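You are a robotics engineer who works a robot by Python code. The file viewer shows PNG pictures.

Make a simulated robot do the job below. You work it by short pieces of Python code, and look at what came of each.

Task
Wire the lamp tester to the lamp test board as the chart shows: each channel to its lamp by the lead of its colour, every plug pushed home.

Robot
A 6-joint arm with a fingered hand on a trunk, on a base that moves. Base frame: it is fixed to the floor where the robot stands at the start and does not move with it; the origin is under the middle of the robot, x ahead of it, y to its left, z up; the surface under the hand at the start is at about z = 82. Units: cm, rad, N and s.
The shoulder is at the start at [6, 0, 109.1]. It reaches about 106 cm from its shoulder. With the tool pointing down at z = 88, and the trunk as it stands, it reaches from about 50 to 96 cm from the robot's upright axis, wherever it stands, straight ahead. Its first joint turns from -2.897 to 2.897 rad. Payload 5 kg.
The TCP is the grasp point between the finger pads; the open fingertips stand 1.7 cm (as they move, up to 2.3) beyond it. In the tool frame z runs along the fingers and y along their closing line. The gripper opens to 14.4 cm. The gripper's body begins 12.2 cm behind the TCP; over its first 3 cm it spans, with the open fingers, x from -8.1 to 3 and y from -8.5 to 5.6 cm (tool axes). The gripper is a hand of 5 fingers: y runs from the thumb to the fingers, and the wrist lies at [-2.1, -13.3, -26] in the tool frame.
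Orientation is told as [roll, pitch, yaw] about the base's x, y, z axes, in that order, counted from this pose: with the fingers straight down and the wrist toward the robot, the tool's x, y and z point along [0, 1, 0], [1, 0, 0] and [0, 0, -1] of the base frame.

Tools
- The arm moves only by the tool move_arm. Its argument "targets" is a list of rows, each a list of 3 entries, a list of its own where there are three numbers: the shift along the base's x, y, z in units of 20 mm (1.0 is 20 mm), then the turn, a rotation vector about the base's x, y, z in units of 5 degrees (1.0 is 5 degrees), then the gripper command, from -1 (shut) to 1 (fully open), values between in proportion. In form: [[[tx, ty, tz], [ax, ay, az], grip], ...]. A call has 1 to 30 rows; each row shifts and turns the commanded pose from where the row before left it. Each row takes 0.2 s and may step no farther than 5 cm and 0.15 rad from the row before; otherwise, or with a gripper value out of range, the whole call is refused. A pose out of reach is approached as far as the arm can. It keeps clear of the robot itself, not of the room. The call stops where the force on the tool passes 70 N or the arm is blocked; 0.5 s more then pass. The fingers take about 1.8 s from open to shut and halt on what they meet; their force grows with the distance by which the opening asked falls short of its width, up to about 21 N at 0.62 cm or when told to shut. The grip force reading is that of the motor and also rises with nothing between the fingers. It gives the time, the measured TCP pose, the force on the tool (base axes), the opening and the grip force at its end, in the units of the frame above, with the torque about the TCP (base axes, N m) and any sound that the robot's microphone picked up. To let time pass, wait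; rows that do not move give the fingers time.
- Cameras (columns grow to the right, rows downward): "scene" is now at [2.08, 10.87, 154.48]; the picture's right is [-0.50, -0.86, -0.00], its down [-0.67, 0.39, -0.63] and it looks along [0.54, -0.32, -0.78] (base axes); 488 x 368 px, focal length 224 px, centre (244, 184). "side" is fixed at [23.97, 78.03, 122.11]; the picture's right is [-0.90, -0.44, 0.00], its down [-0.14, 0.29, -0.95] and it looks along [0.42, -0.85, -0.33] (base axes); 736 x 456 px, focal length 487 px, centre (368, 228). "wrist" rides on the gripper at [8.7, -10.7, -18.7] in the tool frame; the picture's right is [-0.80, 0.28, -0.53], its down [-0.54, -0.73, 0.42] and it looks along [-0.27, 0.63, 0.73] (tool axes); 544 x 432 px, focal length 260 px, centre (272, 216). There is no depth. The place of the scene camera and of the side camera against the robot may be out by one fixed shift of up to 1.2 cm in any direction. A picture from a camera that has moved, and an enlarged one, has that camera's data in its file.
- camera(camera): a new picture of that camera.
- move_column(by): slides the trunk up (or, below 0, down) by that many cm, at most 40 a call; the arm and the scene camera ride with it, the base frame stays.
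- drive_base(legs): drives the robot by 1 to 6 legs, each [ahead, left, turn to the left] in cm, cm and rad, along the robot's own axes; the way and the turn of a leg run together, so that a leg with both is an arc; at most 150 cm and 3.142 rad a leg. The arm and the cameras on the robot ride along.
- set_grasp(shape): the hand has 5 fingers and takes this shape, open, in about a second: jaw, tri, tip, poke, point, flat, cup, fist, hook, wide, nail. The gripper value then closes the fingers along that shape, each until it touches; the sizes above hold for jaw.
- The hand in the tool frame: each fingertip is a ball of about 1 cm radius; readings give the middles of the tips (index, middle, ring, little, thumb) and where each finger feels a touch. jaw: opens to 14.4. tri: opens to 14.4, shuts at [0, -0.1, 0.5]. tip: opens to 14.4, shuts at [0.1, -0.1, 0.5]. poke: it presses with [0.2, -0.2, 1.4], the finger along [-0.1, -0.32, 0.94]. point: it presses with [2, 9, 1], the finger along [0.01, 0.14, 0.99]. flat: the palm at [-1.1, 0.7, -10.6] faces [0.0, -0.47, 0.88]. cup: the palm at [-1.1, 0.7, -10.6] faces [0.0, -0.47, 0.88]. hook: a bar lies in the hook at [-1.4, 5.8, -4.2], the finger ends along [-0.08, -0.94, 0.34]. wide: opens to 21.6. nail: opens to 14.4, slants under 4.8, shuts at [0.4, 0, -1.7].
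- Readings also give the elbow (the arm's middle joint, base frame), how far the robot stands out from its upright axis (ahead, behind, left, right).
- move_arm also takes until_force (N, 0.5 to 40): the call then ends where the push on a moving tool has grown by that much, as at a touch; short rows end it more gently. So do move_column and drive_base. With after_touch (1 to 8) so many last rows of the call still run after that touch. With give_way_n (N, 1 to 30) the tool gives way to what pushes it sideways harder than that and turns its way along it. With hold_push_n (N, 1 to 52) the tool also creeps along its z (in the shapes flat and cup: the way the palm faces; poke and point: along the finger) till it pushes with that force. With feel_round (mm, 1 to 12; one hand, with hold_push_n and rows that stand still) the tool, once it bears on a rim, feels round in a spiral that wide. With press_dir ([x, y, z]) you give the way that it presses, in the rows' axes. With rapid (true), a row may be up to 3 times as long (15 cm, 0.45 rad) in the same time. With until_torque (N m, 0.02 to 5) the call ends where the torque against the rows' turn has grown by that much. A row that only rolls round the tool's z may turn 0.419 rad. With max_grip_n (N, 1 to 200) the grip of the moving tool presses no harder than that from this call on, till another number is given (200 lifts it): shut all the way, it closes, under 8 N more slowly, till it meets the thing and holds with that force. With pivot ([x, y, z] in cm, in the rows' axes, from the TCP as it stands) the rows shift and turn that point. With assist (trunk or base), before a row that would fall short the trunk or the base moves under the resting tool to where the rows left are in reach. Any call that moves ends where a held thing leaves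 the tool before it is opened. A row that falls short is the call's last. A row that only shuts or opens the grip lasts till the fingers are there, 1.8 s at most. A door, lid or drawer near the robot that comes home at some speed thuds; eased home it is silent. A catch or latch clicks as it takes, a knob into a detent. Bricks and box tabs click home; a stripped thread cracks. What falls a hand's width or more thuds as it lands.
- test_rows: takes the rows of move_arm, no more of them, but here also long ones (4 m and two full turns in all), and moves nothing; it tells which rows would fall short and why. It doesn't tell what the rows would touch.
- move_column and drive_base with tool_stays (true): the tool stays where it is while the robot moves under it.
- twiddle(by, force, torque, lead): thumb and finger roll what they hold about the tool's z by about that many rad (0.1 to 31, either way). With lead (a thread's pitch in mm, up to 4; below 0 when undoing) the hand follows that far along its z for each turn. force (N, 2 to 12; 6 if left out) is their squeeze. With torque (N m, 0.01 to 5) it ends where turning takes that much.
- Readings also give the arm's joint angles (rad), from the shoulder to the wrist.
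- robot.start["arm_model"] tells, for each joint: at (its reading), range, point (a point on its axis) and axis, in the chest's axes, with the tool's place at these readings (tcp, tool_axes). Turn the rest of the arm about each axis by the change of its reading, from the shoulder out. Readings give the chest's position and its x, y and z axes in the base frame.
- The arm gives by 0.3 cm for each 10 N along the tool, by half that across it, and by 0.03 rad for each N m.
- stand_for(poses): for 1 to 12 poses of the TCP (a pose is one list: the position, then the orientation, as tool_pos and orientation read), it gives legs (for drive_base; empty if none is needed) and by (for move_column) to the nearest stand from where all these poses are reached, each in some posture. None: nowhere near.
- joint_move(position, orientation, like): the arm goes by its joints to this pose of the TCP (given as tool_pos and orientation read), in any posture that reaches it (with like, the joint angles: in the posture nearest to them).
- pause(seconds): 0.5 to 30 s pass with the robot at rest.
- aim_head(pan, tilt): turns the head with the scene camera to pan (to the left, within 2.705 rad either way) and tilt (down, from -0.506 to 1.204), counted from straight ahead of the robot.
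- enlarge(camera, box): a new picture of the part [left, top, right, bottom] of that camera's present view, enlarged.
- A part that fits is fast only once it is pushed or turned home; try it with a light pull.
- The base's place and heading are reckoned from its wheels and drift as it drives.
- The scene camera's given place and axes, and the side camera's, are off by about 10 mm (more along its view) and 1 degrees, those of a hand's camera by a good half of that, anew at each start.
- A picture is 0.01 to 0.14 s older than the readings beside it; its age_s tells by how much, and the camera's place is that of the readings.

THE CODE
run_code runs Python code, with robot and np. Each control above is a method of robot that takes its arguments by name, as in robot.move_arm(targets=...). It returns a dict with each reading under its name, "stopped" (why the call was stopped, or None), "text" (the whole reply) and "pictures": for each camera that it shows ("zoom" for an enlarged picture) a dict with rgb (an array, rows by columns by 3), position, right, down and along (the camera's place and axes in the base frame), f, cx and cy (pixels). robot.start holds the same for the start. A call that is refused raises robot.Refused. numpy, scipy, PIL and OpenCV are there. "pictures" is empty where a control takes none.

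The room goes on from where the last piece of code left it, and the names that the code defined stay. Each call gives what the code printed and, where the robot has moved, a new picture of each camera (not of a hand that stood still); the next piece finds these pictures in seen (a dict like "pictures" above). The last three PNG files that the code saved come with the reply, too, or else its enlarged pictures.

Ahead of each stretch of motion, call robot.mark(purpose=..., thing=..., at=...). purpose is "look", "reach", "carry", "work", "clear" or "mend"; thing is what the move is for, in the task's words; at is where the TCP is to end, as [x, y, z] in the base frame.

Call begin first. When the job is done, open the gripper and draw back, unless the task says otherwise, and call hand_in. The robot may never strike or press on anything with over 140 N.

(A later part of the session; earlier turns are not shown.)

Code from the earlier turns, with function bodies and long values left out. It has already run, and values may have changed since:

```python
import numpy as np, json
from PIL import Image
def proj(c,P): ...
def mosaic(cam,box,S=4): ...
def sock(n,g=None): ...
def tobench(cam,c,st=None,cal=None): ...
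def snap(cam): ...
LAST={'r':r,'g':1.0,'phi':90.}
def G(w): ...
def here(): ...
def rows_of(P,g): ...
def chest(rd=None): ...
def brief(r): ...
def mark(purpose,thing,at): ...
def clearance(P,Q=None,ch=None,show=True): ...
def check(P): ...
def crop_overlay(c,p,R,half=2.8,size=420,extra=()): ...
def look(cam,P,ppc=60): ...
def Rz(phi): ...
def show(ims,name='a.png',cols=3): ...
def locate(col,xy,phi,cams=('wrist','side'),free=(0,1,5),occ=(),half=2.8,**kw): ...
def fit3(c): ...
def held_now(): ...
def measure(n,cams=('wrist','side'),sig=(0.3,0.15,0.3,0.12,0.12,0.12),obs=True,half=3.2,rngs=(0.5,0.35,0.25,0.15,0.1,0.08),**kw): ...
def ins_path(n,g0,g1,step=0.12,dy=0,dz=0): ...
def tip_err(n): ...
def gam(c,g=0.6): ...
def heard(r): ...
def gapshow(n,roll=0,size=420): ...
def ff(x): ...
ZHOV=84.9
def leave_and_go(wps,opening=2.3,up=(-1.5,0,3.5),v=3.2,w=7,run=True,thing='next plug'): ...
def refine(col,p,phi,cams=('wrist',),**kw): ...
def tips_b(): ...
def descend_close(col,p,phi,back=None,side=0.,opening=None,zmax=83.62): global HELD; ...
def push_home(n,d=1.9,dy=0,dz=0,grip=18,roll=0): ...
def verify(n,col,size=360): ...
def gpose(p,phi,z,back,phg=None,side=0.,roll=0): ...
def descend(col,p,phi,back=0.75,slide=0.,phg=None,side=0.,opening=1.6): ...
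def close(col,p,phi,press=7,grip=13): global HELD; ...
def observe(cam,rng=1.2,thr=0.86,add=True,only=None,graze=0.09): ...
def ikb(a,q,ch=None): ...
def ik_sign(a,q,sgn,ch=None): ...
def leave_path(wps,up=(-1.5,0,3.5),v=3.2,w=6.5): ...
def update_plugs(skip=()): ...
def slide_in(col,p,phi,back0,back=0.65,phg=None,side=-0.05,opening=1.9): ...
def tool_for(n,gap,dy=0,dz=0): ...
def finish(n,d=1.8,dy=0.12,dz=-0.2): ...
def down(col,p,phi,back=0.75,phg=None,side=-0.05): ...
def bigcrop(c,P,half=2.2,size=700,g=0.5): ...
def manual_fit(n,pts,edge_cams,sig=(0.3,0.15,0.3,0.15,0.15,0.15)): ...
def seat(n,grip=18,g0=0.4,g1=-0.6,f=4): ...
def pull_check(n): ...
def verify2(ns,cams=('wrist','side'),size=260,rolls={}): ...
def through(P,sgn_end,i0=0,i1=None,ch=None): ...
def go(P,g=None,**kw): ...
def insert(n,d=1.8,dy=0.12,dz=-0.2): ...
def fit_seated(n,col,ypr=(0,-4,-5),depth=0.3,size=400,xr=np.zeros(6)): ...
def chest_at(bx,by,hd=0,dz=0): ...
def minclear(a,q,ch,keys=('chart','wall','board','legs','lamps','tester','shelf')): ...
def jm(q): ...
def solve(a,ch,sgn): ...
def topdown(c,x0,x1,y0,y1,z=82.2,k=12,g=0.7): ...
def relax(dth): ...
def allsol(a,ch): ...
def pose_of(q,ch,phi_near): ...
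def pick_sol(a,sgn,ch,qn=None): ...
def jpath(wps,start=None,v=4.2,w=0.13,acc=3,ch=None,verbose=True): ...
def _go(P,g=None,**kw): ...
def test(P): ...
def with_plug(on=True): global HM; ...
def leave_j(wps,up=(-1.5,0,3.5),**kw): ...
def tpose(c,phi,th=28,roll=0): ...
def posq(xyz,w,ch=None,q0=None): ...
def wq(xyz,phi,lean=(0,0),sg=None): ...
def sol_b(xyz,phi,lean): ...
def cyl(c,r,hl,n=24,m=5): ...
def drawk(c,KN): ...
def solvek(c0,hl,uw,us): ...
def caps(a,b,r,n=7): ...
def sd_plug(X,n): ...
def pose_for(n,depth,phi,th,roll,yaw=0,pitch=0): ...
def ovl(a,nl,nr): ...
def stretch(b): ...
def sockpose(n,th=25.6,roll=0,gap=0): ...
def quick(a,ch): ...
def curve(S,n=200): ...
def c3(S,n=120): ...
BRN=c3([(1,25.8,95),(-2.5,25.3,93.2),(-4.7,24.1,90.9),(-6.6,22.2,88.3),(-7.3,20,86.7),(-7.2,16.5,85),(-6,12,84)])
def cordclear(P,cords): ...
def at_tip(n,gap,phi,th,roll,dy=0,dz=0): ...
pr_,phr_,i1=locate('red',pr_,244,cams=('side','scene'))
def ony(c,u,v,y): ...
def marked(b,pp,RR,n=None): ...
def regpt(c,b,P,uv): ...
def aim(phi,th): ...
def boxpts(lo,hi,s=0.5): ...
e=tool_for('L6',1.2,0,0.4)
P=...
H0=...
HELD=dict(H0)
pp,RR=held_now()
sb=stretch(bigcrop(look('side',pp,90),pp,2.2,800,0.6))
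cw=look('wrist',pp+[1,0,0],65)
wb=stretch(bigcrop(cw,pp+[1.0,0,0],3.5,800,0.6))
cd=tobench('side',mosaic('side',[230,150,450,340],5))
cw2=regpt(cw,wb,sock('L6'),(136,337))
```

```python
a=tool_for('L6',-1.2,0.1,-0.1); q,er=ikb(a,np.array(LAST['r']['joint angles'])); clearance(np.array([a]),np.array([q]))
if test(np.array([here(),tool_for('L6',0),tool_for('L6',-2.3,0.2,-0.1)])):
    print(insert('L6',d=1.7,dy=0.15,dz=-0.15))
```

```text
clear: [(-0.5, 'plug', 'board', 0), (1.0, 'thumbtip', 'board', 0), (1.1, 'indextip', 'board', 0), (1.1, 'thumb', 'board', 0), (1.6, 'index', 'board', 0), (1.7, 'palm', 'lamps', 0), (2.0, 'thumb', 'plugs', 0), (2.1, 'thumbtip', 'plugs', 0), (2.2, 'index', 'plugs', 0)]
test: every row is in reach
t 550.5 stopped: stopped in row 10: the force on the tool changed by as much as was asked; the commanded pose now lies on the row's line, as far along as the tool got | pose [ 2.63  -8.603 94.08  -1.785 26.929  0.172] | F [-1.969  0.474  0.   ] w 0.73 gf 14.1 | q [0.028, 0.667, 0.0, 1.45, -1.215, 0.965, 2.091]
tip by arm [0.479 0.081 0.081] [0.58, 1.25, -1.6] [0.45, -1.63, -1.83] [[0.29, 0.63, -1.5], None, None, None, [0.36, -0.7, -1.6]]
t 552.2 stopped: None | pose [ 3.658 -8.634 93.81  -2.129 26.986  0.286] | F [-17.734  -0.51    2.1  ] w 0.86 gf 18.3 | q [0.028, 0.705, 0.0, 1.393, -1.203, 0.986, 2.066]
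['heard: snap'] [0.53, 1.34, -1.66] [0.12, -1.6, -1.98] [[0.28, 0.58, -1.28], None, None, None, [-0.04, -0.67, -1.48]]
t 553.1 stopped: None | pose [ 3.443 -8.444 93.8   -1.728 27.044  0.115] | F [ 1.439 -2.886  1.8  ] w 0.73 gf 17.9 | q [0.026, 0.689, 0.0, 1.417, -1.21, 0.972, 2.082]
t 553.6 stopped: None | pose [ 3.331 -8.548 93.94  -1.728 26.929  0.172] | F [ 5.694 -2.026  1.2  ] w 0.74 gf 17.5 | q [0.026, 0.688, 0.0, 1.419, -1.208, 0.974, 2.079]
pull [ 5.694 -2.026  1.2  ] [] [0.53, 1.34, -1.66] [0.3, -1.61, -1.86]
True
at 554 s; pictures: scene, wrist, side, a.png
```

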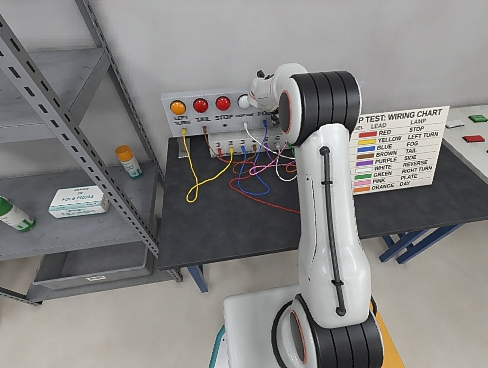

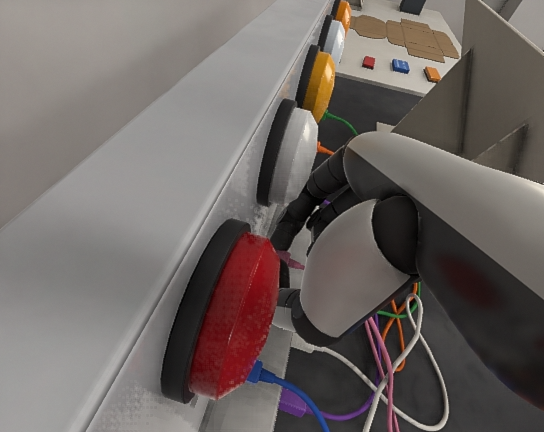

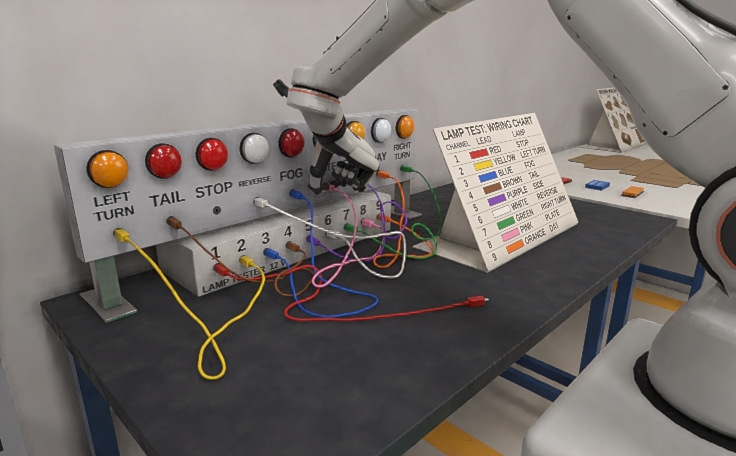

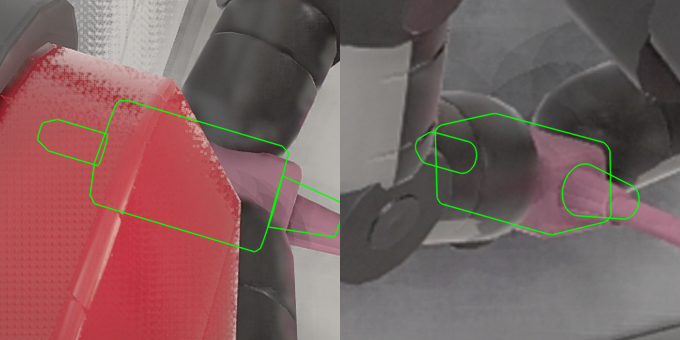

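```python
with_plug(False); ROLL=0; TH=26; ch=chest()
pr_,phr_,i1=locate('red',pr_,244,cams=('side',)); show(i1)
hov=gpose(pr_,phr_,ZHOV+0.2,0.9); g=gpose(pr_,phr_,83.0,0.8)
for a in(hov,g): print(a.round(1),[q.round(2) for q in quick(a,ch)])
qh=pick_sol(hov,-1,ch); q2=pick_sol(hov+[0,0,4,0,0,0],-1,ch,qh); print(q2)
for mids in([posq([-14,-2,99],[-1.4,0,1.9])],[posq([-14,0,99],[-1.4,0,1.9]),posq([-31,2,95],[-2.0,-1.0,1.5])],[posq([-16,2,99],[-1.5,0,2.0]),posq([-33,3,95],[-2.1,-1.1,1.6])]):
    P,Q=leave_j(mids+[q2,qh],up=(-2.5,0,3),w=0.145); test(P); print(clearance(P[8:],Q[8:],ch,show=False)[:5]); print(P[::4].round(0))
```

```text
fit red n [79] inl 0.9 moved [ 0.007 -0.008  0.002]
  -> [-35.753  -7.292  82.6  ] 244.1
[-35.5  -6.9  83.4 244.1  26.    0. ] [array([ 0.14,  0.68,  0.  ,  1.74, -2.73, -1.79,  1.1 ])]
[-35.6  -7.   81.3 244.1  26.    0. ] [array([ 0.14,  0.72,  0.  ,  1.74, -2.75, -1.74,  1.08])]
[ 0.136  0.605  0.     1.745 -2.682 -1.882  1.137]
rows 35 margin 0.13 joint 5 tilt 1.0 27.0 roll -13.0 7.0
clear: [(-0.0, 'indextip', 'plugs', 0), (0.1, 'thumbtip', 'plugs', 0), (0.8, 'thumbtip', 'board', 0), (0.9, 'thumb', 'board', 0), (1.0, 'indextip', 'board', 0), (1.5, 'index', 'board', 0), (1.6, 'palm', 'lamps', 0), (1.9, 'curled', 'plugs', 0), (2.0, 'thumb', 'plugs', 0)]
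test: every row is in reach
[(2.0, 'thumbtip', 'table', 30), (2.1, 'indextip', 'table', 30), (2.6, 'thumb', 'table', 30), (3.0, 'index', 'table', 30), (3.1, 'palm', 'chart', 0)]
[[  3.  -9.  94.  -2.  27.   0.]
 [  3.  -9.  95.  -2.  27.   0.]
 [ -8.  -9. 100.  18.  25.  -4.]
 [-14.  -3.  99.  51.  22.  -7.]
 [-14.   5. 100.  84.  16. -12.]
 [-18.  12.  99. 118.   8. -12.]
 [-23.  14.  97. 151.   2.  -6.]
 [-29.  11.  95. 182.   3.   3.]
 [-33.   3.  93. 214.  12.   7.]
 [-35.  -7.  88. 244.  26.   0.]]
rows 35 margin 0.13 joint 5 tilt -2.0 27.0 roll -12.0 10.0
clear: [(-0.0, 'indextip', 'plugs', 0), (0.1, 'thumbtip', 'plugs', 0), (0.8, 'thumbtip', 'board', 0), (0.9, 'thumb', 'board', 0), (1.0, 'indextip', 'board', 0), (1.5, 'index', 'board', 0), (1.6, 'palm', 'lamps', 0), (1.9, 'curled', 'plugs', 0), (2.0, 'thumb', 'plugs', 0)]
test: every row is in reach
[(2.0, 'thumbtip', 'table', 30), (2.1, 'indextip', 'table', 30), (2.6, 'thumb', 'table', 30), (3.0, 'index', 'table', 30), (4.0, 'curled', 'table', 30)]
[[  3.  -9.  94.  -2.  27.   0.]
 [  3.  -9.  95.  -2.  27.   0.]
 [ -7.  -7. 100.  19.  25.  -4.]
 [-14.  -1.  99.  52.  22.  -7.]
 [-17.   2.  99.  85.  13. -12.]
 [-25.   2.  97. 117.   1.  -7.]
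 [-33.   2.  95. 149.  -2.   2.]
 [-37.   2.  94. 181.   3.   8.]
 [-36.  -1.  94. 214.  13.  10.]
 [-35.  -7.  88. 244.  26.   0.]]
rows 35 margin 0.13 joint 5 tilt 1.0 27.0 roll -9.0 12.0
clear: [(-0.0, 'indextip', 'plugs', 0), (0.1, 'thumbtip', 'plugs', 0), (0.8, 'thumbtip', 'board', 0), (0.9, 'thumb', 'board', 0), (1.0, 'indextip', 'board', 0), (1.5, 'index', 'board', 0), (1.6, 'palm', 'lamps', 0), (1.9, 'curled', 'plugs', 0), (2.0, 'thumb', 'plugs', 0)]
test: every row is in reach
[(2.0, 'thumbtip', 'table', 30), (2.1, 'indextip', 'table', 30), (2.6, 'thumb', 'table', 30), (3.0, 'index', 'table', 30), (4.0, 'curled', 'table', 30)]
[[  3.  -9.  94.  -2.  27.   0.]
 [  3.  -9.  95.  -2.  27.   0.]
 [ -8.  -7. 101.  18.  25.  -4.]
 [-15.   0.  99.  51.  22.  -7.]
 [-18.   5.  98.  84.  15.  -9.]
 [-25.   5.  97. 116.   5.  -5.]
 [-33.   3.  95. 148.   1.   4.]
 [-37.   1.  95. 181.   5.  10.]
 [-36.  -2.  94. 214.  14.  11.]
 [-35.  -7.  88. 244.  26.   0.]]
at 554 s; pictures: scene, wrist, side, a.png
```

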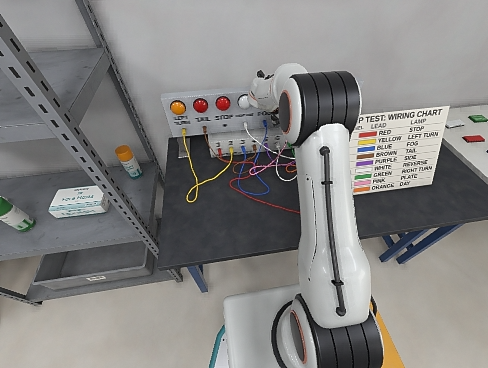

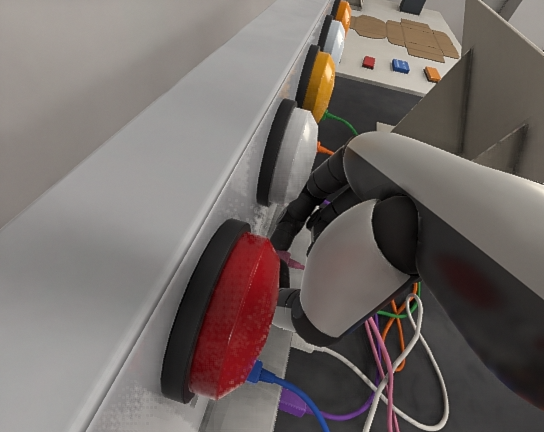

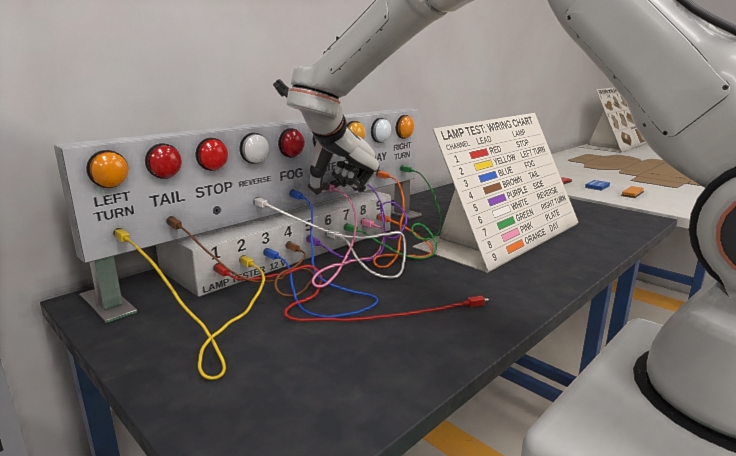

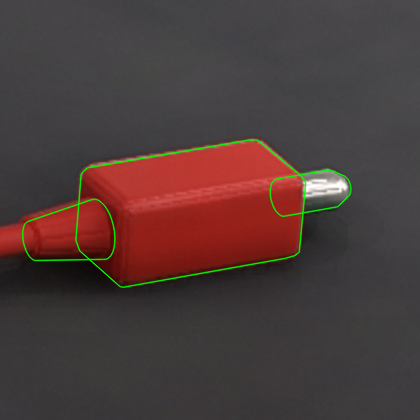

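```python
R_=np.array([np.r_[x[0],x[1]] for x in rows_of(P,-1)]); print(np.linalg.norm(R_[:,:3],axis=1).max()*2,np.radians(np.linalg.norm(R_[:,3:],axis=1).max()*5))
ok=test(P[:31]) and np.radians(np.linalg.norm(R_[:,3:],axis=1).max()*5)<0.15
print([minclear(a,q,ch,keys=('chart',)) for a,q in zip(P[4::4],Q[4::4])])
if ok:
    mark('reach','red lead plug',hov); r=go(P,G(1.9))
    if not r['stopped']: pr_,phr_,ims=refine('red',pr_,phr_,cams=('wrist',)); show(ims)
```

```text
4.024610997241041 0.14403426742670203
test: every row is in reach
[(10.8, 'palm', 'chart'), (5.5, 'palm', 'chart'), (9.8, 'palm', 'chart'), (14.2, 'palm', 'chart'), (17.6, 'palm', 'chart'), (20.3, 'curled', 'chart'), (20.0, 'wrist', 'chart'), (16.5, 'wrist', 'chart'), (10.5, 'camera', 'chart')]
t 564.5 stopped: None | pose [-35.65   -6.754  83.37  244.071  26.184  -0.344] | F [0.117 0.571 0.2  ] w 1.89 gf 0.1 | q [0.133, 0.686, 0.0, 1.731, -2.719, -1.801, 1.11]
fit red n [68] inl 0.87 moved [ 0.031 -0.403 -0.027]
  -> [-36.129  -7.143  82.6  ] 242.6
at 564 s; pictures: scene, wrist, side, a.png
```

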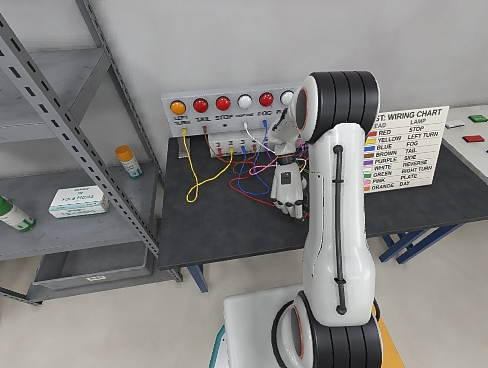

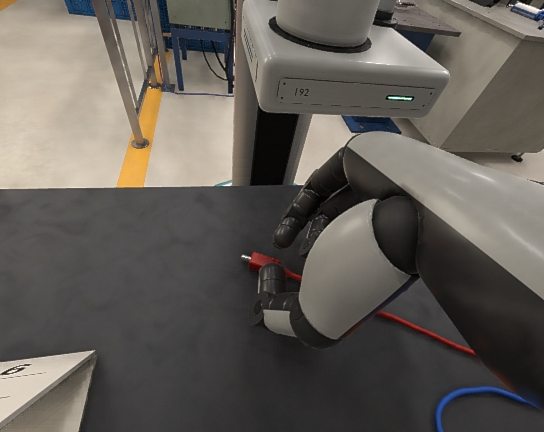

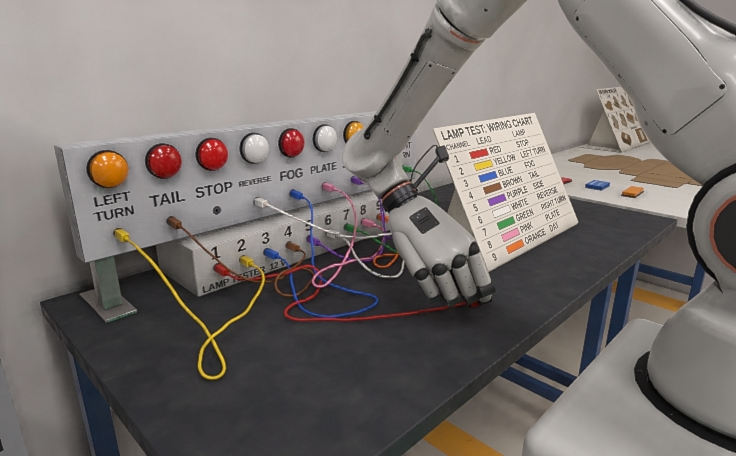

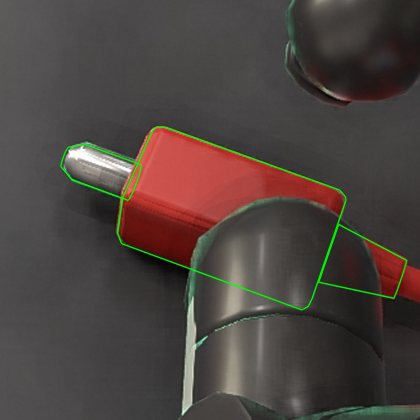

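```python
g=gpose(pr_,phr_,83.42,0.8,None,-0.05)
if test(np.array([here(),g,g-[0,0,0.6,0,0,0]])) and down('red',pr_,phr_,back=0.8):
    pr_,phr_,ims=refine('red',pr_,phr_,cams=('wrist',)); show(ims)
    t=tips_b(); b=((np.array(pr_)-t.mean(0))@Rz(phr_)); print(b)
    if 0.45<b[0]<1.0: print(close('red',pr_,phr_))
```

```text
test: every row is in reach
t 566.0 stopped: None | pose [-36.011  -6.902  81.75  242.696  25.611   0.115] | F [-0.482  0.467 -0.2  ] w 1.89 gf 0.0 | q [0.143, 0.709, 0.0, 1.742, -2.735, -1.742, 1.096]
tips z [83.348 83.457] behind centre [ 0.684 -0.029] touch None
fit red n [70] inl 0.87 moved [0.137 0.096 0.015]
  -> [-36.107  -7.309  82.6  ] 243.4
[ 0.822  0.054 -0.803]
t 567.5 stopped: None | pose [-35.885  -6.656  81.32  242.696  25.611   0.229] | F [0.622 0.643 3.8  ] w 1.14 gf 13.0 | q [0.143, 0.714, 0.0, 1.74, -2.737, -1.733, 1.093]
tips z [82.963 83.217] [0.52, 1.48, -1.58] [0.41, -1.72, -1.9] touch [[0.16, 1.0, -1.37], None, None, None, [0.0, -1.45, -1.14]]
fit red n [70] inl 0.92 moved [-0.134 -0.124 -0.027  0.048]
pc [ 1.057  0.018 -0.935] ypr in hand [ 3.486 -0.338 -1.778] grip behind centre 0.87
True
at 567 s; pictures: scene, wrist, side, a.png
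```

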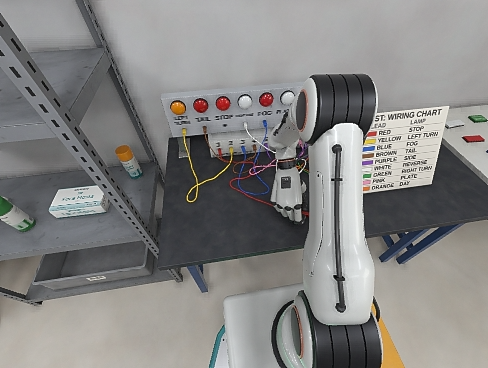

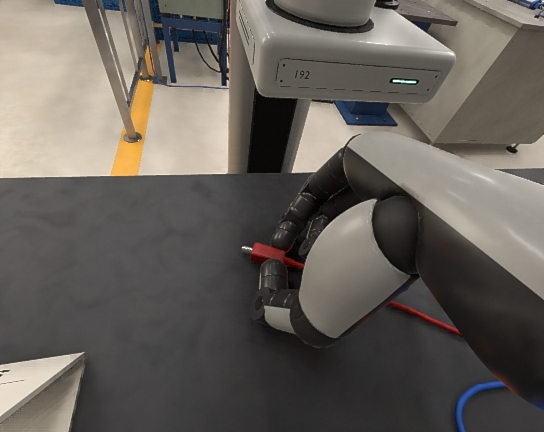

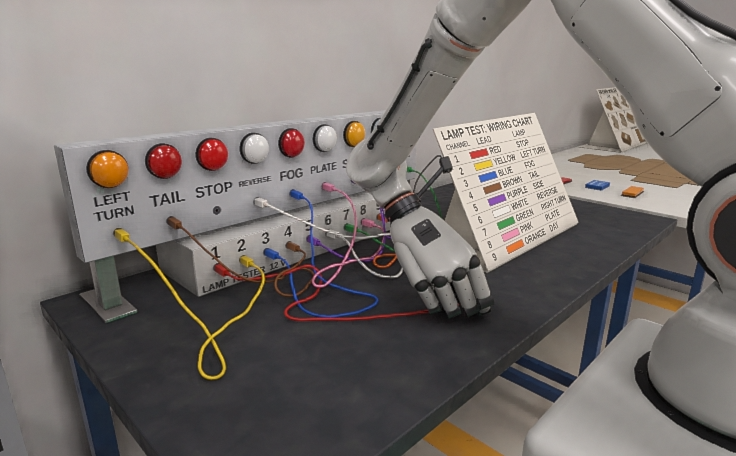

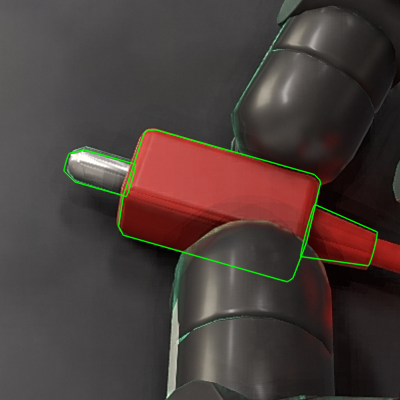

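```python
with_plug(True); ROLL=0; ch=chest(); h=here(); H0={k:(v.copy() if hasattr(v,'copy') else v) for k,v in HELD.items()}
e=tool_for('L3',1.3,0,0.45); print(e)
pre=e+[-4.5,0,1.2,6,0,0]; cands=[]
for mids in([posq([-33,6,94],[-2.1,-1.1,1.6]),posq([-19,14,96],[-1.45,0,1.95])],[posq([-32,8,94],[-2.05,-1.05,1.5]),posq([-19,16,96],[-1.4,0,1.85])],[posq([-31,8,94],[-1.95,-1.1,1.4]),posq([-18,16,96],[-1.3,0,1.75])]):
    P,Q=jpath([(h+[0.3,0.5,4.5,0,0,0],-1)]+mids+[(pre,1),(e,1)],v=3.2,w=0.135); print(cordclear(P,{'b':BRN})); test(P[:31]); test(P); print(P[::4].round(0)); cands.append((P,Q))
show([snap('side')['rgb']])
```

```text
[ 0.807 17.242 94.254 -3.486 25.662  0.   ]
rows 37 margin 0.14 joint 5 tilt 3.0 26.0 roll -7.0 11.0
clear: [(-0.2, 'plug', 'table', 0), (-0.1, 'thumbtip', 'table', 0), (-0.0, 'indextip', 'table', 0), (0.5, 'thumb', 'table', 0), (0.9, 'index', 'table', 0), (1.3, 'plug', 'board', 37), (1.9, 'curled', 'table', 0), (2.6, 'thumb', 'plugs', 37), (2.7, 'thumbtip', 'plugs', 37)]
{'b': (2.75, 'thumb', 37)}
test: every row is in reach
test: every row is in reach
[[-36.  -7.  81. 243.  26.   0.]
 [-35.  -4.  89. 233.  22.   6.]
 [-36.   0.  93. 203.  11.  11.]
 [-36.   4.  94. 172.   4.   8.]
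 [-31.   7.  94. 142.   3.   1.]
 [-24.  12.  96. 112.  10.  -6.]
 [-20.  14.  96.  82.  19.  -6.]
 [-16.  13.  96.  51.  21.  -3.]
 [ -8.  16.  97.  20.  24.  -1.]
 [ -0.  17.  95.  -3.  26.  -0.]]
rows 38 margin 0.14 joint 5 tilt -1.0 26.0 roll -9.0 10.0
clear: [(-0.2, 'plug', 'table', 0), (-0.1, 'thumbtip', 'table', 0), (-0.0, 'indextip', 'table', 0), (0.5, 'thumb', 'table', 0), (0.9, 'index', 'table', 0), (1.3, 'plug', 'board', 38), (1.9, 'curled', 'table', 0), (2.6, 'thumb', 'plugs', 38), (2.7, 'thumbtip', 'plugs', 38)]
{'b': (2.75, 'thumb', 38)}
test: every row is in reach
test: every row is in reach
[[-36.  -7.  81. 243.  26.   0.]
 [-35.  -4.  89. 234.  21.   6.]
 [-36.   2.  93. 205.   9.  10.]
 [-35.   6.  94. 175.   1.   7.]
 [-30.   9.  94. 146.  -0.  -1.]
 [-23.  13.  96. 117.   6.  -8.]
 [-19.  16.  96.  87.  16.  -8.]
 [-17.  15.  96.  57.  20.  -3.]
 [-10.  16.  97.  27.  23.  -1.]
 [ -2.  17.  95.  -1.  26.   0.]]
rows 38 margin 0.14 joint 5 tilt -1.0 26.0 roll -12.0 8.0
clear: [(-0.2, 'plug', 'table', 0), (-0.1, 'thumbtip', 'table', 0), (-0.0, 'indextip', 'table', 0), (0.5, 'thumb', 'table', 0), (0.9, 'index', 'table', 0), (1.3, 'plug', 'board', 38), (1.9, 'curled', 'table', 0), (2.6, 'thumb', 'plugs', 38), (2.7, 'thumbtip', 'plugs', 38)]
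{'b': (2.75, 'thumb', 38)}
test: every row is in reach
test: every row is in reach
[[-36.  -7.  81. 243.  26.   0.]
 [-35.  -4.  89. 234.  21.   5.]
 [-36.   3.  92. 205.   8.   7.]
 [-35.   7.  93. 176.   0.   2.]
 [-29.   9.  94. 146.  -1.  -5.]
 [-21.  12.  97. 117.   6. -12.]
 [-18.  16.  97.  87.  17.  -9.]
 [-16.  15.  96.  57.  19.  -2.]
 [-10.  16.  96.  27.  22.  -1.]
 [ -2.  17.  95.  -1.  26.   0.]]
at 567 s; pictures: scene, wrist, side, a.png
```

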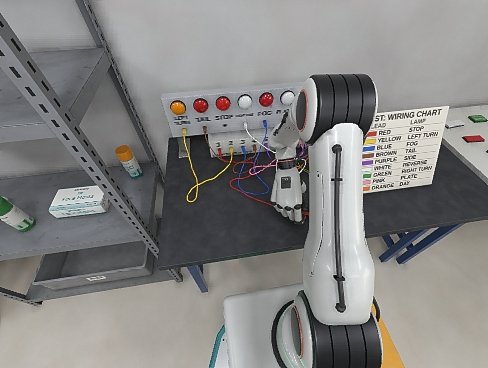

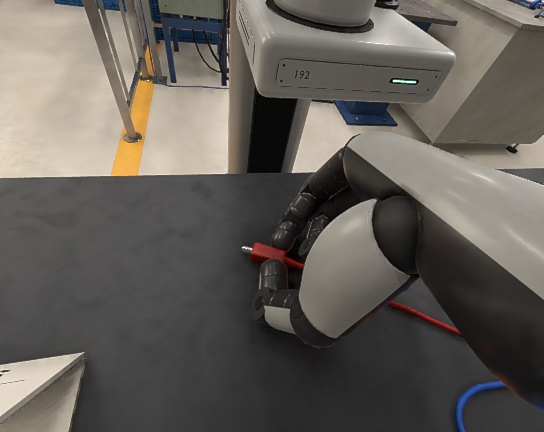

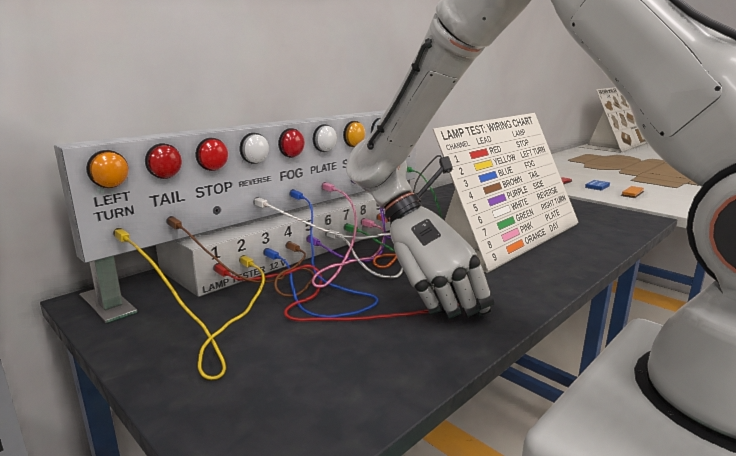

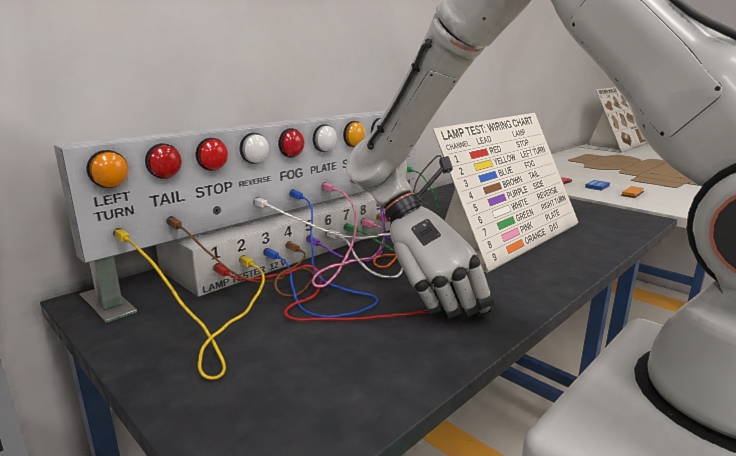

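```python
P,Q=cands[0]
mark('carry','red lead plug to STOP',e); r=go(P,-1,max_grip_n=16)
pp,RR=held_now(); print(tip_err('L3'),r['fingertips'][0],r['fingertips'][4],r.get('touch'))
sb=stretch(bigcrop(look('side',pp,90),pp,2.2,800,0.6)); cw=look('wrist',pp+[1,0,0],65); wb=stretch(bigcrop(cw,pp+[1.0,0,0],3.5,800,0.6))
show([marked(sb,pp,RR,'L3'),marked(wb,pp,RR,'L3')])
```

```text
t 576.5 stopped: None | pose [ 0.661 16.96  94.21  -3.447 25.783 -0.286] | F [ 0.459 -1.005 -0.2  ] w 0.83 gf 7.0 | q [-0.379, 0.77, 0.0, 1.269, -1.246, 1.407, 2.133]
[-1.448 -0.273  0.411] [0.53, 1.41, -1.58] [0.33, -1.62, -1.75] [[0.55, 0.51, -1.61], None, None, None, [0.4, -0.77, -1.83]]
at 577 s; pictures: scene, wrist, side, a.png
```

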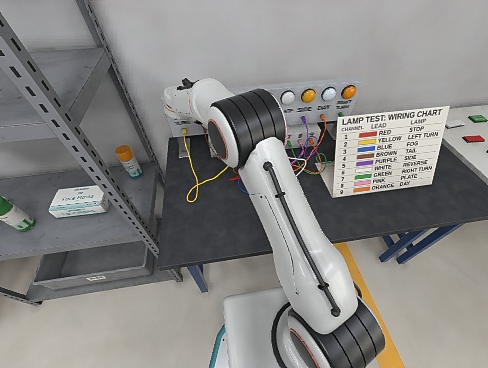

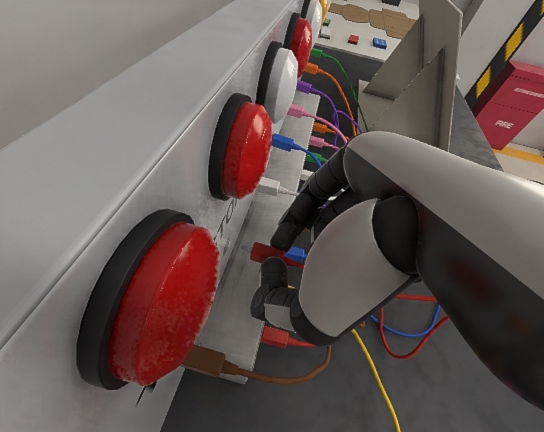

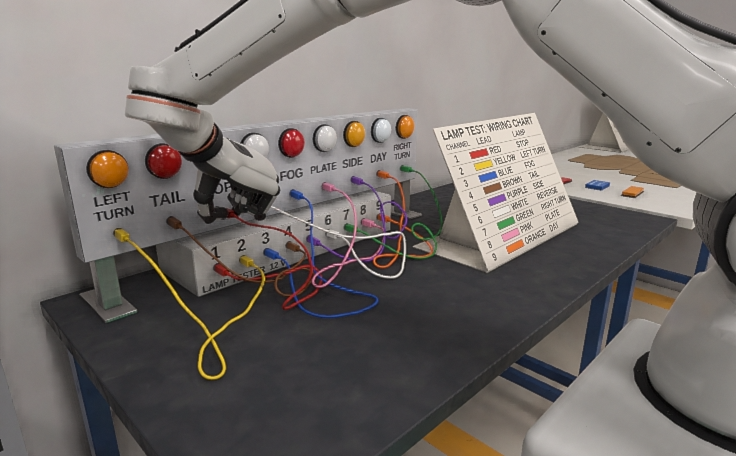

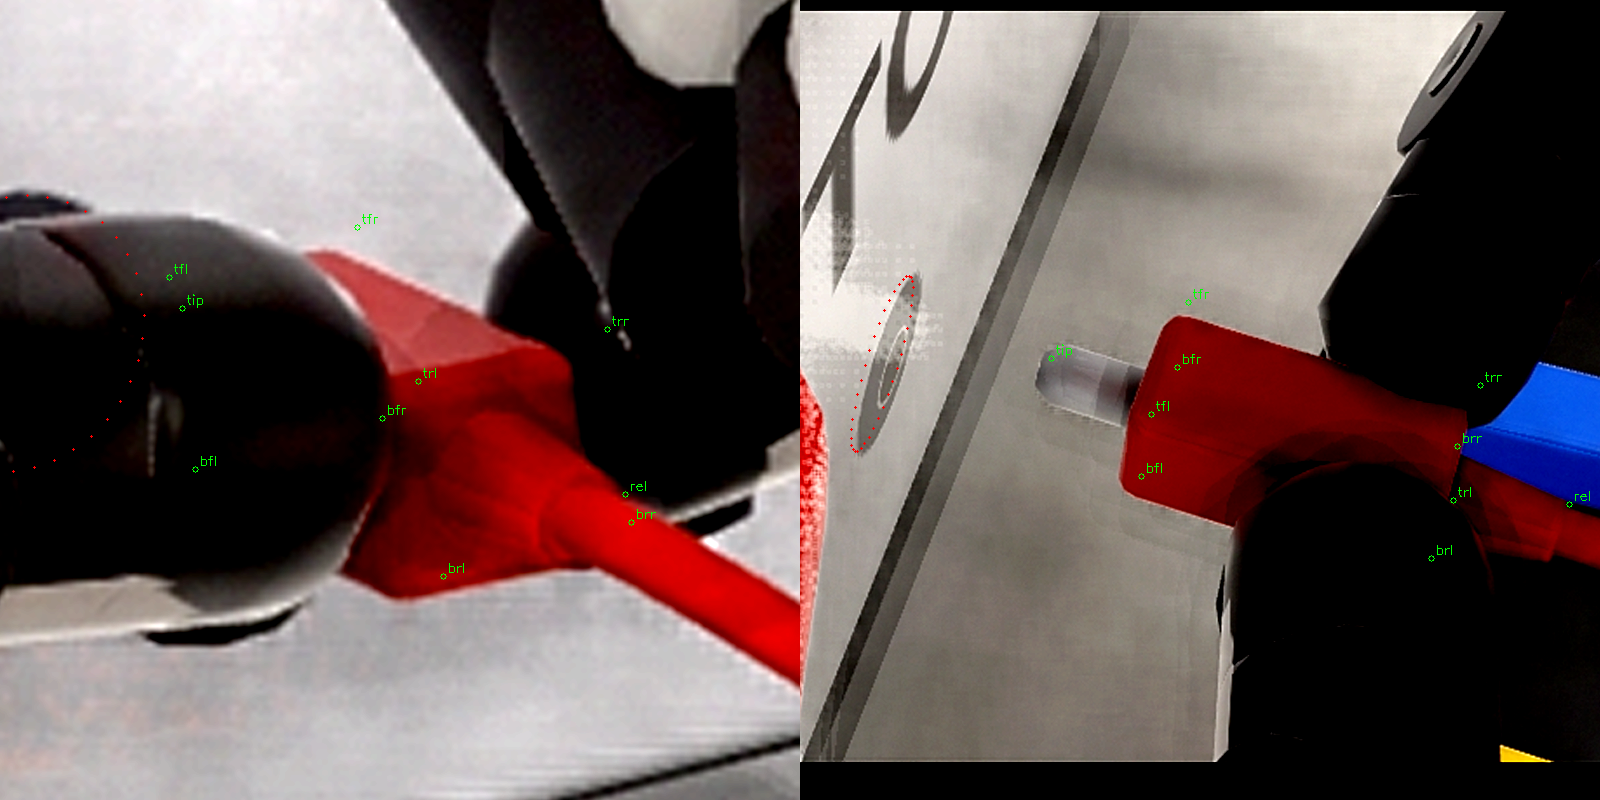

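```python
cw2=regpt(cw,wb,sock('L3'),(95,366)); u=proj(sb,sock('L3')); sb2=regpt(sb,sb,sock('L3'),(u[0]+3,u[1]-4))
for it in range(3): manual_fit('L3',[(sb2,{'brl':(400,597),'rel':(582,523),'trr':(562,349),'tfr':(327,252)})],[cw2])
pp,RR=held_now(); print(tool_for('L3',0),here(),'behind centre',(pp-tips_b())@RR[:,0])
```

```text
tip - socket [-1.362 -0.141  0.278] ypr [-1.553  0.111 -3.173] pc [ 1.071 -0.185 -0.791]
tip - socket [-1.264 -0.242  0.219] ypr [-2.494  0.242 -5.59 ] pc [ 1.141 -0.129 -0.698]
tip - socket [-1.251 -0.244  0.217] ypr [-2.407  0.181 -5.599] pc [ 1.15  -0.124 -0.689]
[ 1.918 17.081 93.982 -1.041 25.959  0.   ] [ 0.661 16.96  94.21  -3.447 25.783 -0.286] behind centre [0.975 1.174]
at 577 s; pictures: a.png
```

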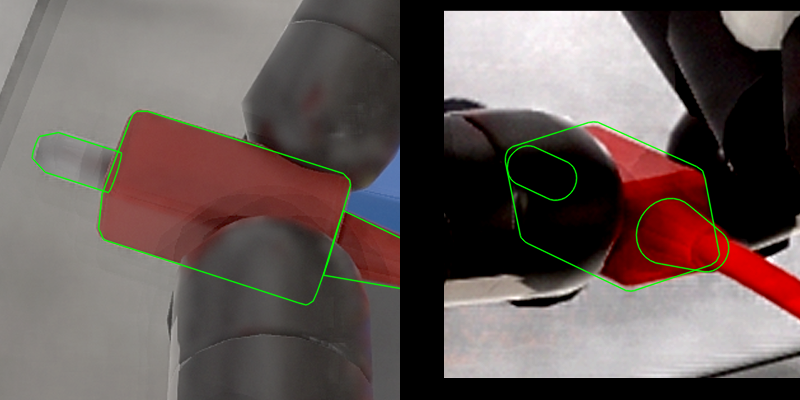

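```python
a=tool_for('L3',-1.3,0.1,-0.1); q,er=ikb(a,np.array(LAST['r']['joint angles'])); clearance(np.array([a]),np.array([q]))
if test(np.array([here(),tool_for('L3',0),tool_for('L3',-2.3,0.2,-0.1)])):
    P=ins_path('L3',0.4,-0.75,step=0.15); mark('work','red lead plug into STOP',tool_for('L3',-1))
    r=go(P,until_force=4); print('tip by arm',tip_err('L3'),r['fingertips'][0],r['fingertips'][4],r.get('touch'))
    pp,RR=held_now(); cs_=[look(k,pp+[1,0,0],70) for k in('wrist','side')]
    show([crop_overlay(gam(c),pp,RR,2.6,500,extra=[sock('L3')]) for c in cs_]+[stretch(bigcrop(cs_[0],sock('L3')-[0.4,0,0],1.4,500,0.6))['rgb']])
```

```text
clear: [(-0.4, 'plug', 'board', 0), (1.1, 'thumbtip', 'board', 0), (1.2, 'indextip', 'board', 0), (1.3, 'thumb', 'board', 0), (1.7, 'index', 'board', 0), (1.7, 'palm', 'lamps', 0), (2.0, 'thumb', 'plugs', 0), (2.1, 'index', 'plugs', 0), (2.1, 'thumbtip', 'plugs', 0)]
test: every row is in reach
t 579.2 stopped: stopped in row 11: the force on the tool changed by as much as was asked; the commanded pose now lies on the row's line, as far along as the tool got | pose [ 2.314 17.202 94.02  -1.155 26.012  0.344] | F [-0.405 -0.355  0.   ] w 0.81 gf 14.5 | q [-0.365, 0.792, 0.0, 1.232, -1.232, 1.365, 2.107]
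tip by arm [0.395 0.109 0.042] [0.59, 1.26, -1.52] [0.34, -1.45, -1.8] [[0.28, 0.56, -1.34], None, None, None, [0.31, -0.72, -1.44]]
at 579 s; pictures: scene, wrist, side, a.png
```

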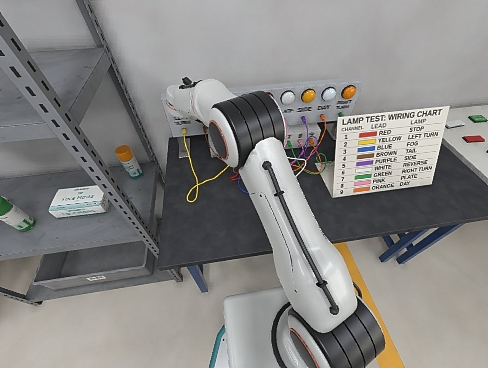

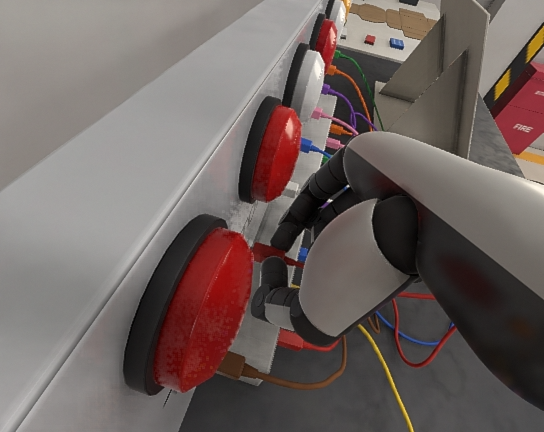

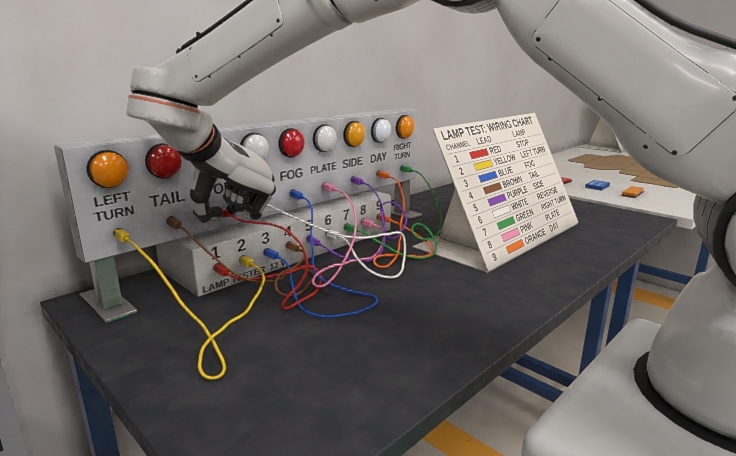

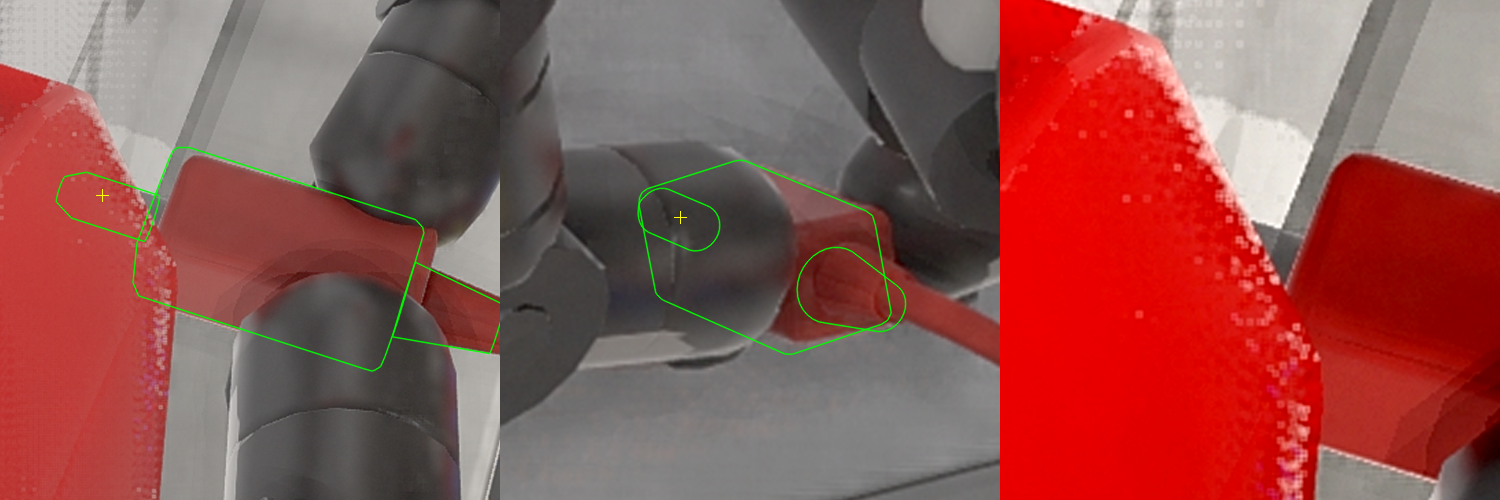

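```python
s=finish('L3',1.75,0.1,-0.18); print(s); show(gapshow('L3',size=500))
```

```text
t 580.9 stopped: None | pose [ 3.515 17.222 93.81  -1.442 26.07   0.401] | F [-17.224  -0.755   1.9  ] w 0.89 gf 18.3 | q [-0.36, 0.838, 0.0, 1.159, -1.23, 1.388, 2.077]
['heard: snap'] [0.35, 1.37, -1.62] [0.15, -1.5, -1.93] [[0.29, 0.71, -1.42], None, None, None, [0.07, -0.61, -1.5]]
t 582.1 stopped: None | pose [ 3.22  17.309 93.81  -1.098 26.012  0.344] | F [ 3.583 -0.543  1.1  ] w 0.82 gf 12.6 | q [-0.363, 0.819, 0.0, 1.19, -1.232, 1.374, 2.089]
pull [ 3.583 -0.543  1.1  ] [] [0.5, 1.24, -1.63] [0.54, -1.55, -1.75]
True
at 582 s; pictures: scene, wrist, side, a.png
```

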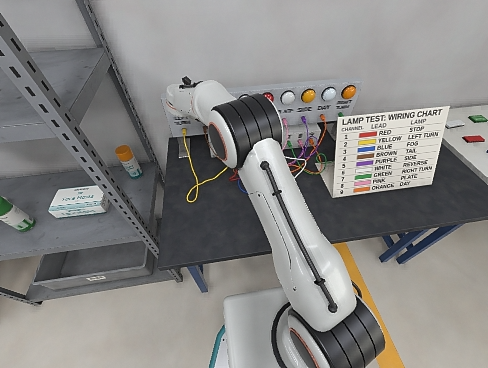

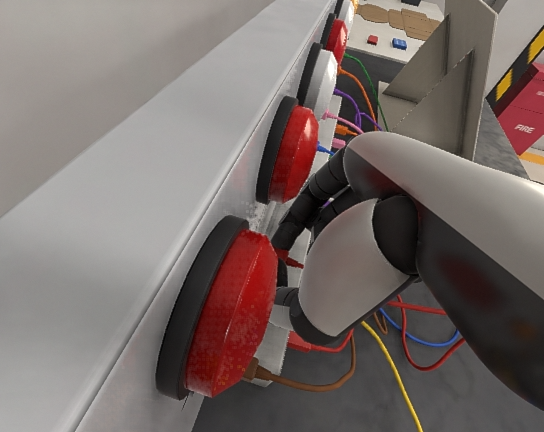

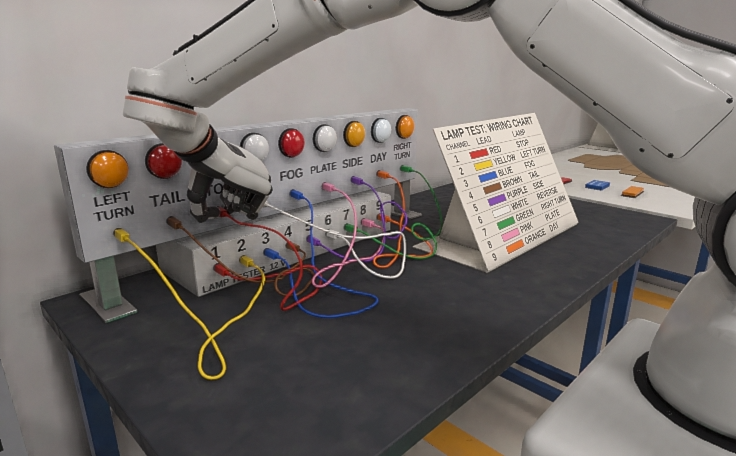

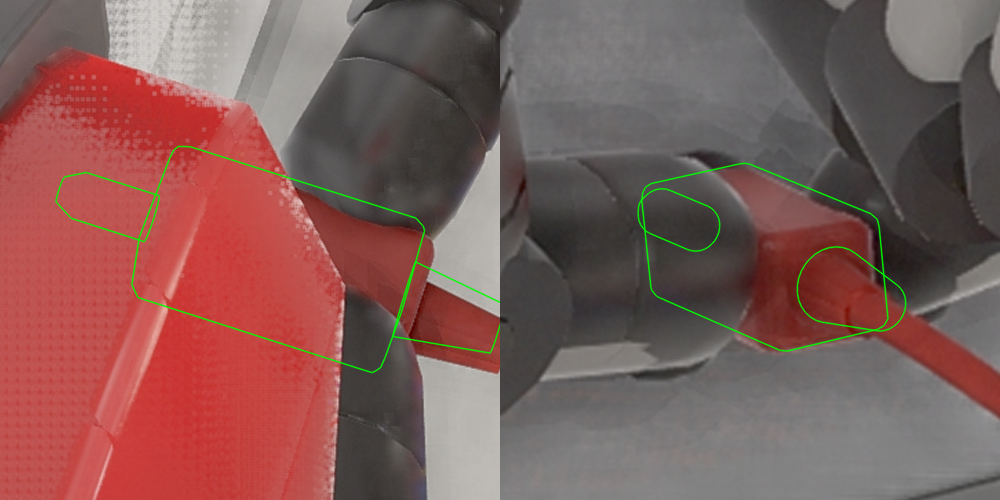

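```python
with_plug(False)
end=np.r_[-19,22,103,8,26,0]
P=leave_path([end],up=(-2.5,0,3),v=3.0); Q=check(P); print(P.round(1))
gs=[G(1.9) if i<9 else 1.0 for i in range(len(P)-1)]
rows=[[a,b,g_] for (a,b,_),g_ in zip(rows_of(P,-1),gs)]
if test(P):
    mark('clear','red lead plug',end); r=robot.move_arm(targets=rows); LAST['r']=r; LAST['g']=1.0; LAST['phi']=8; brief(r); print(heard(r))
    cd=tobench('side',mosaic('side',[60,100,560,400],3)); Image.fromarray(gam(cd,0.8)['rgb']).save('a.png')
```

```text
rows 14 ik err 0.0 min|q6| 1.33 max dq 0.11 q end [-0.601  0.169  0.     1.944 -1.249  1.36   2.229]
clear: [(-0.1, 'indextip', 'plugs', 0), (0.2, 'thumbtip', 'plugs', 2), (0.9, 'thumbtip', 'board', 2), (1.0, 'indextip', 'board', 2), (1.1, 'thumb', 'board', 3), (1.5, 'index', 'board', 2), (1.5, 'palm', 'lamps', 2), (1.7, 'curled', 'plugs', 1), (1.9, 'thumb', 'plugs', 0)]
[[  3.2  17.3  93.8  -1.1  26.    0.3]
 [  3.3  17.3  93.8  -1.1  26.    0.3]
 [  3.4  17.3  93.8  -1.1  26.    0.3]
 [  3.4  17.3  94.   -1.1  26.    0.3]
 [  2.8  17.3  94.7  -1.1  26.    0.3]
 [  1.6  17.3  96.1  -1.1  26.    0.3]
 [ -0.8  17.7  97.5  -0.3  26.    0.3]
 [ -3.4  18.3  98.3   0.9  26.    0.3]
 [ -6.   18.9  99.    2.   26.    0.2]
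 [ -8.6  19.5  99.8   3.2  26.    0.2]
 [-11.2  20.2 100.6   4.4  26.    0.1]
 [-13.8  20.8 101.4   5.6  26.    0.1]
 [-16.4  21.4 102.2   6.8  26.    0. ]
 [-18.1  21.8 102.7   7.6  26.    0. ]
 [-19.   22.  103.    8.   26.    0. ]]
test: every row is in reach
t 586.2 stopped: None | pose [-19.104  22.043 103.02    7.726  25.955   0.172] | F [ 0.51  -0.245  0.1  ] w 13.06 gf 0.0 | q [-0.6, 0.171, 0.0, 1.937, -1.244, 1.367, 2.225]
[]
at 587 s; pictures: scene, wrist, side, a.png
```

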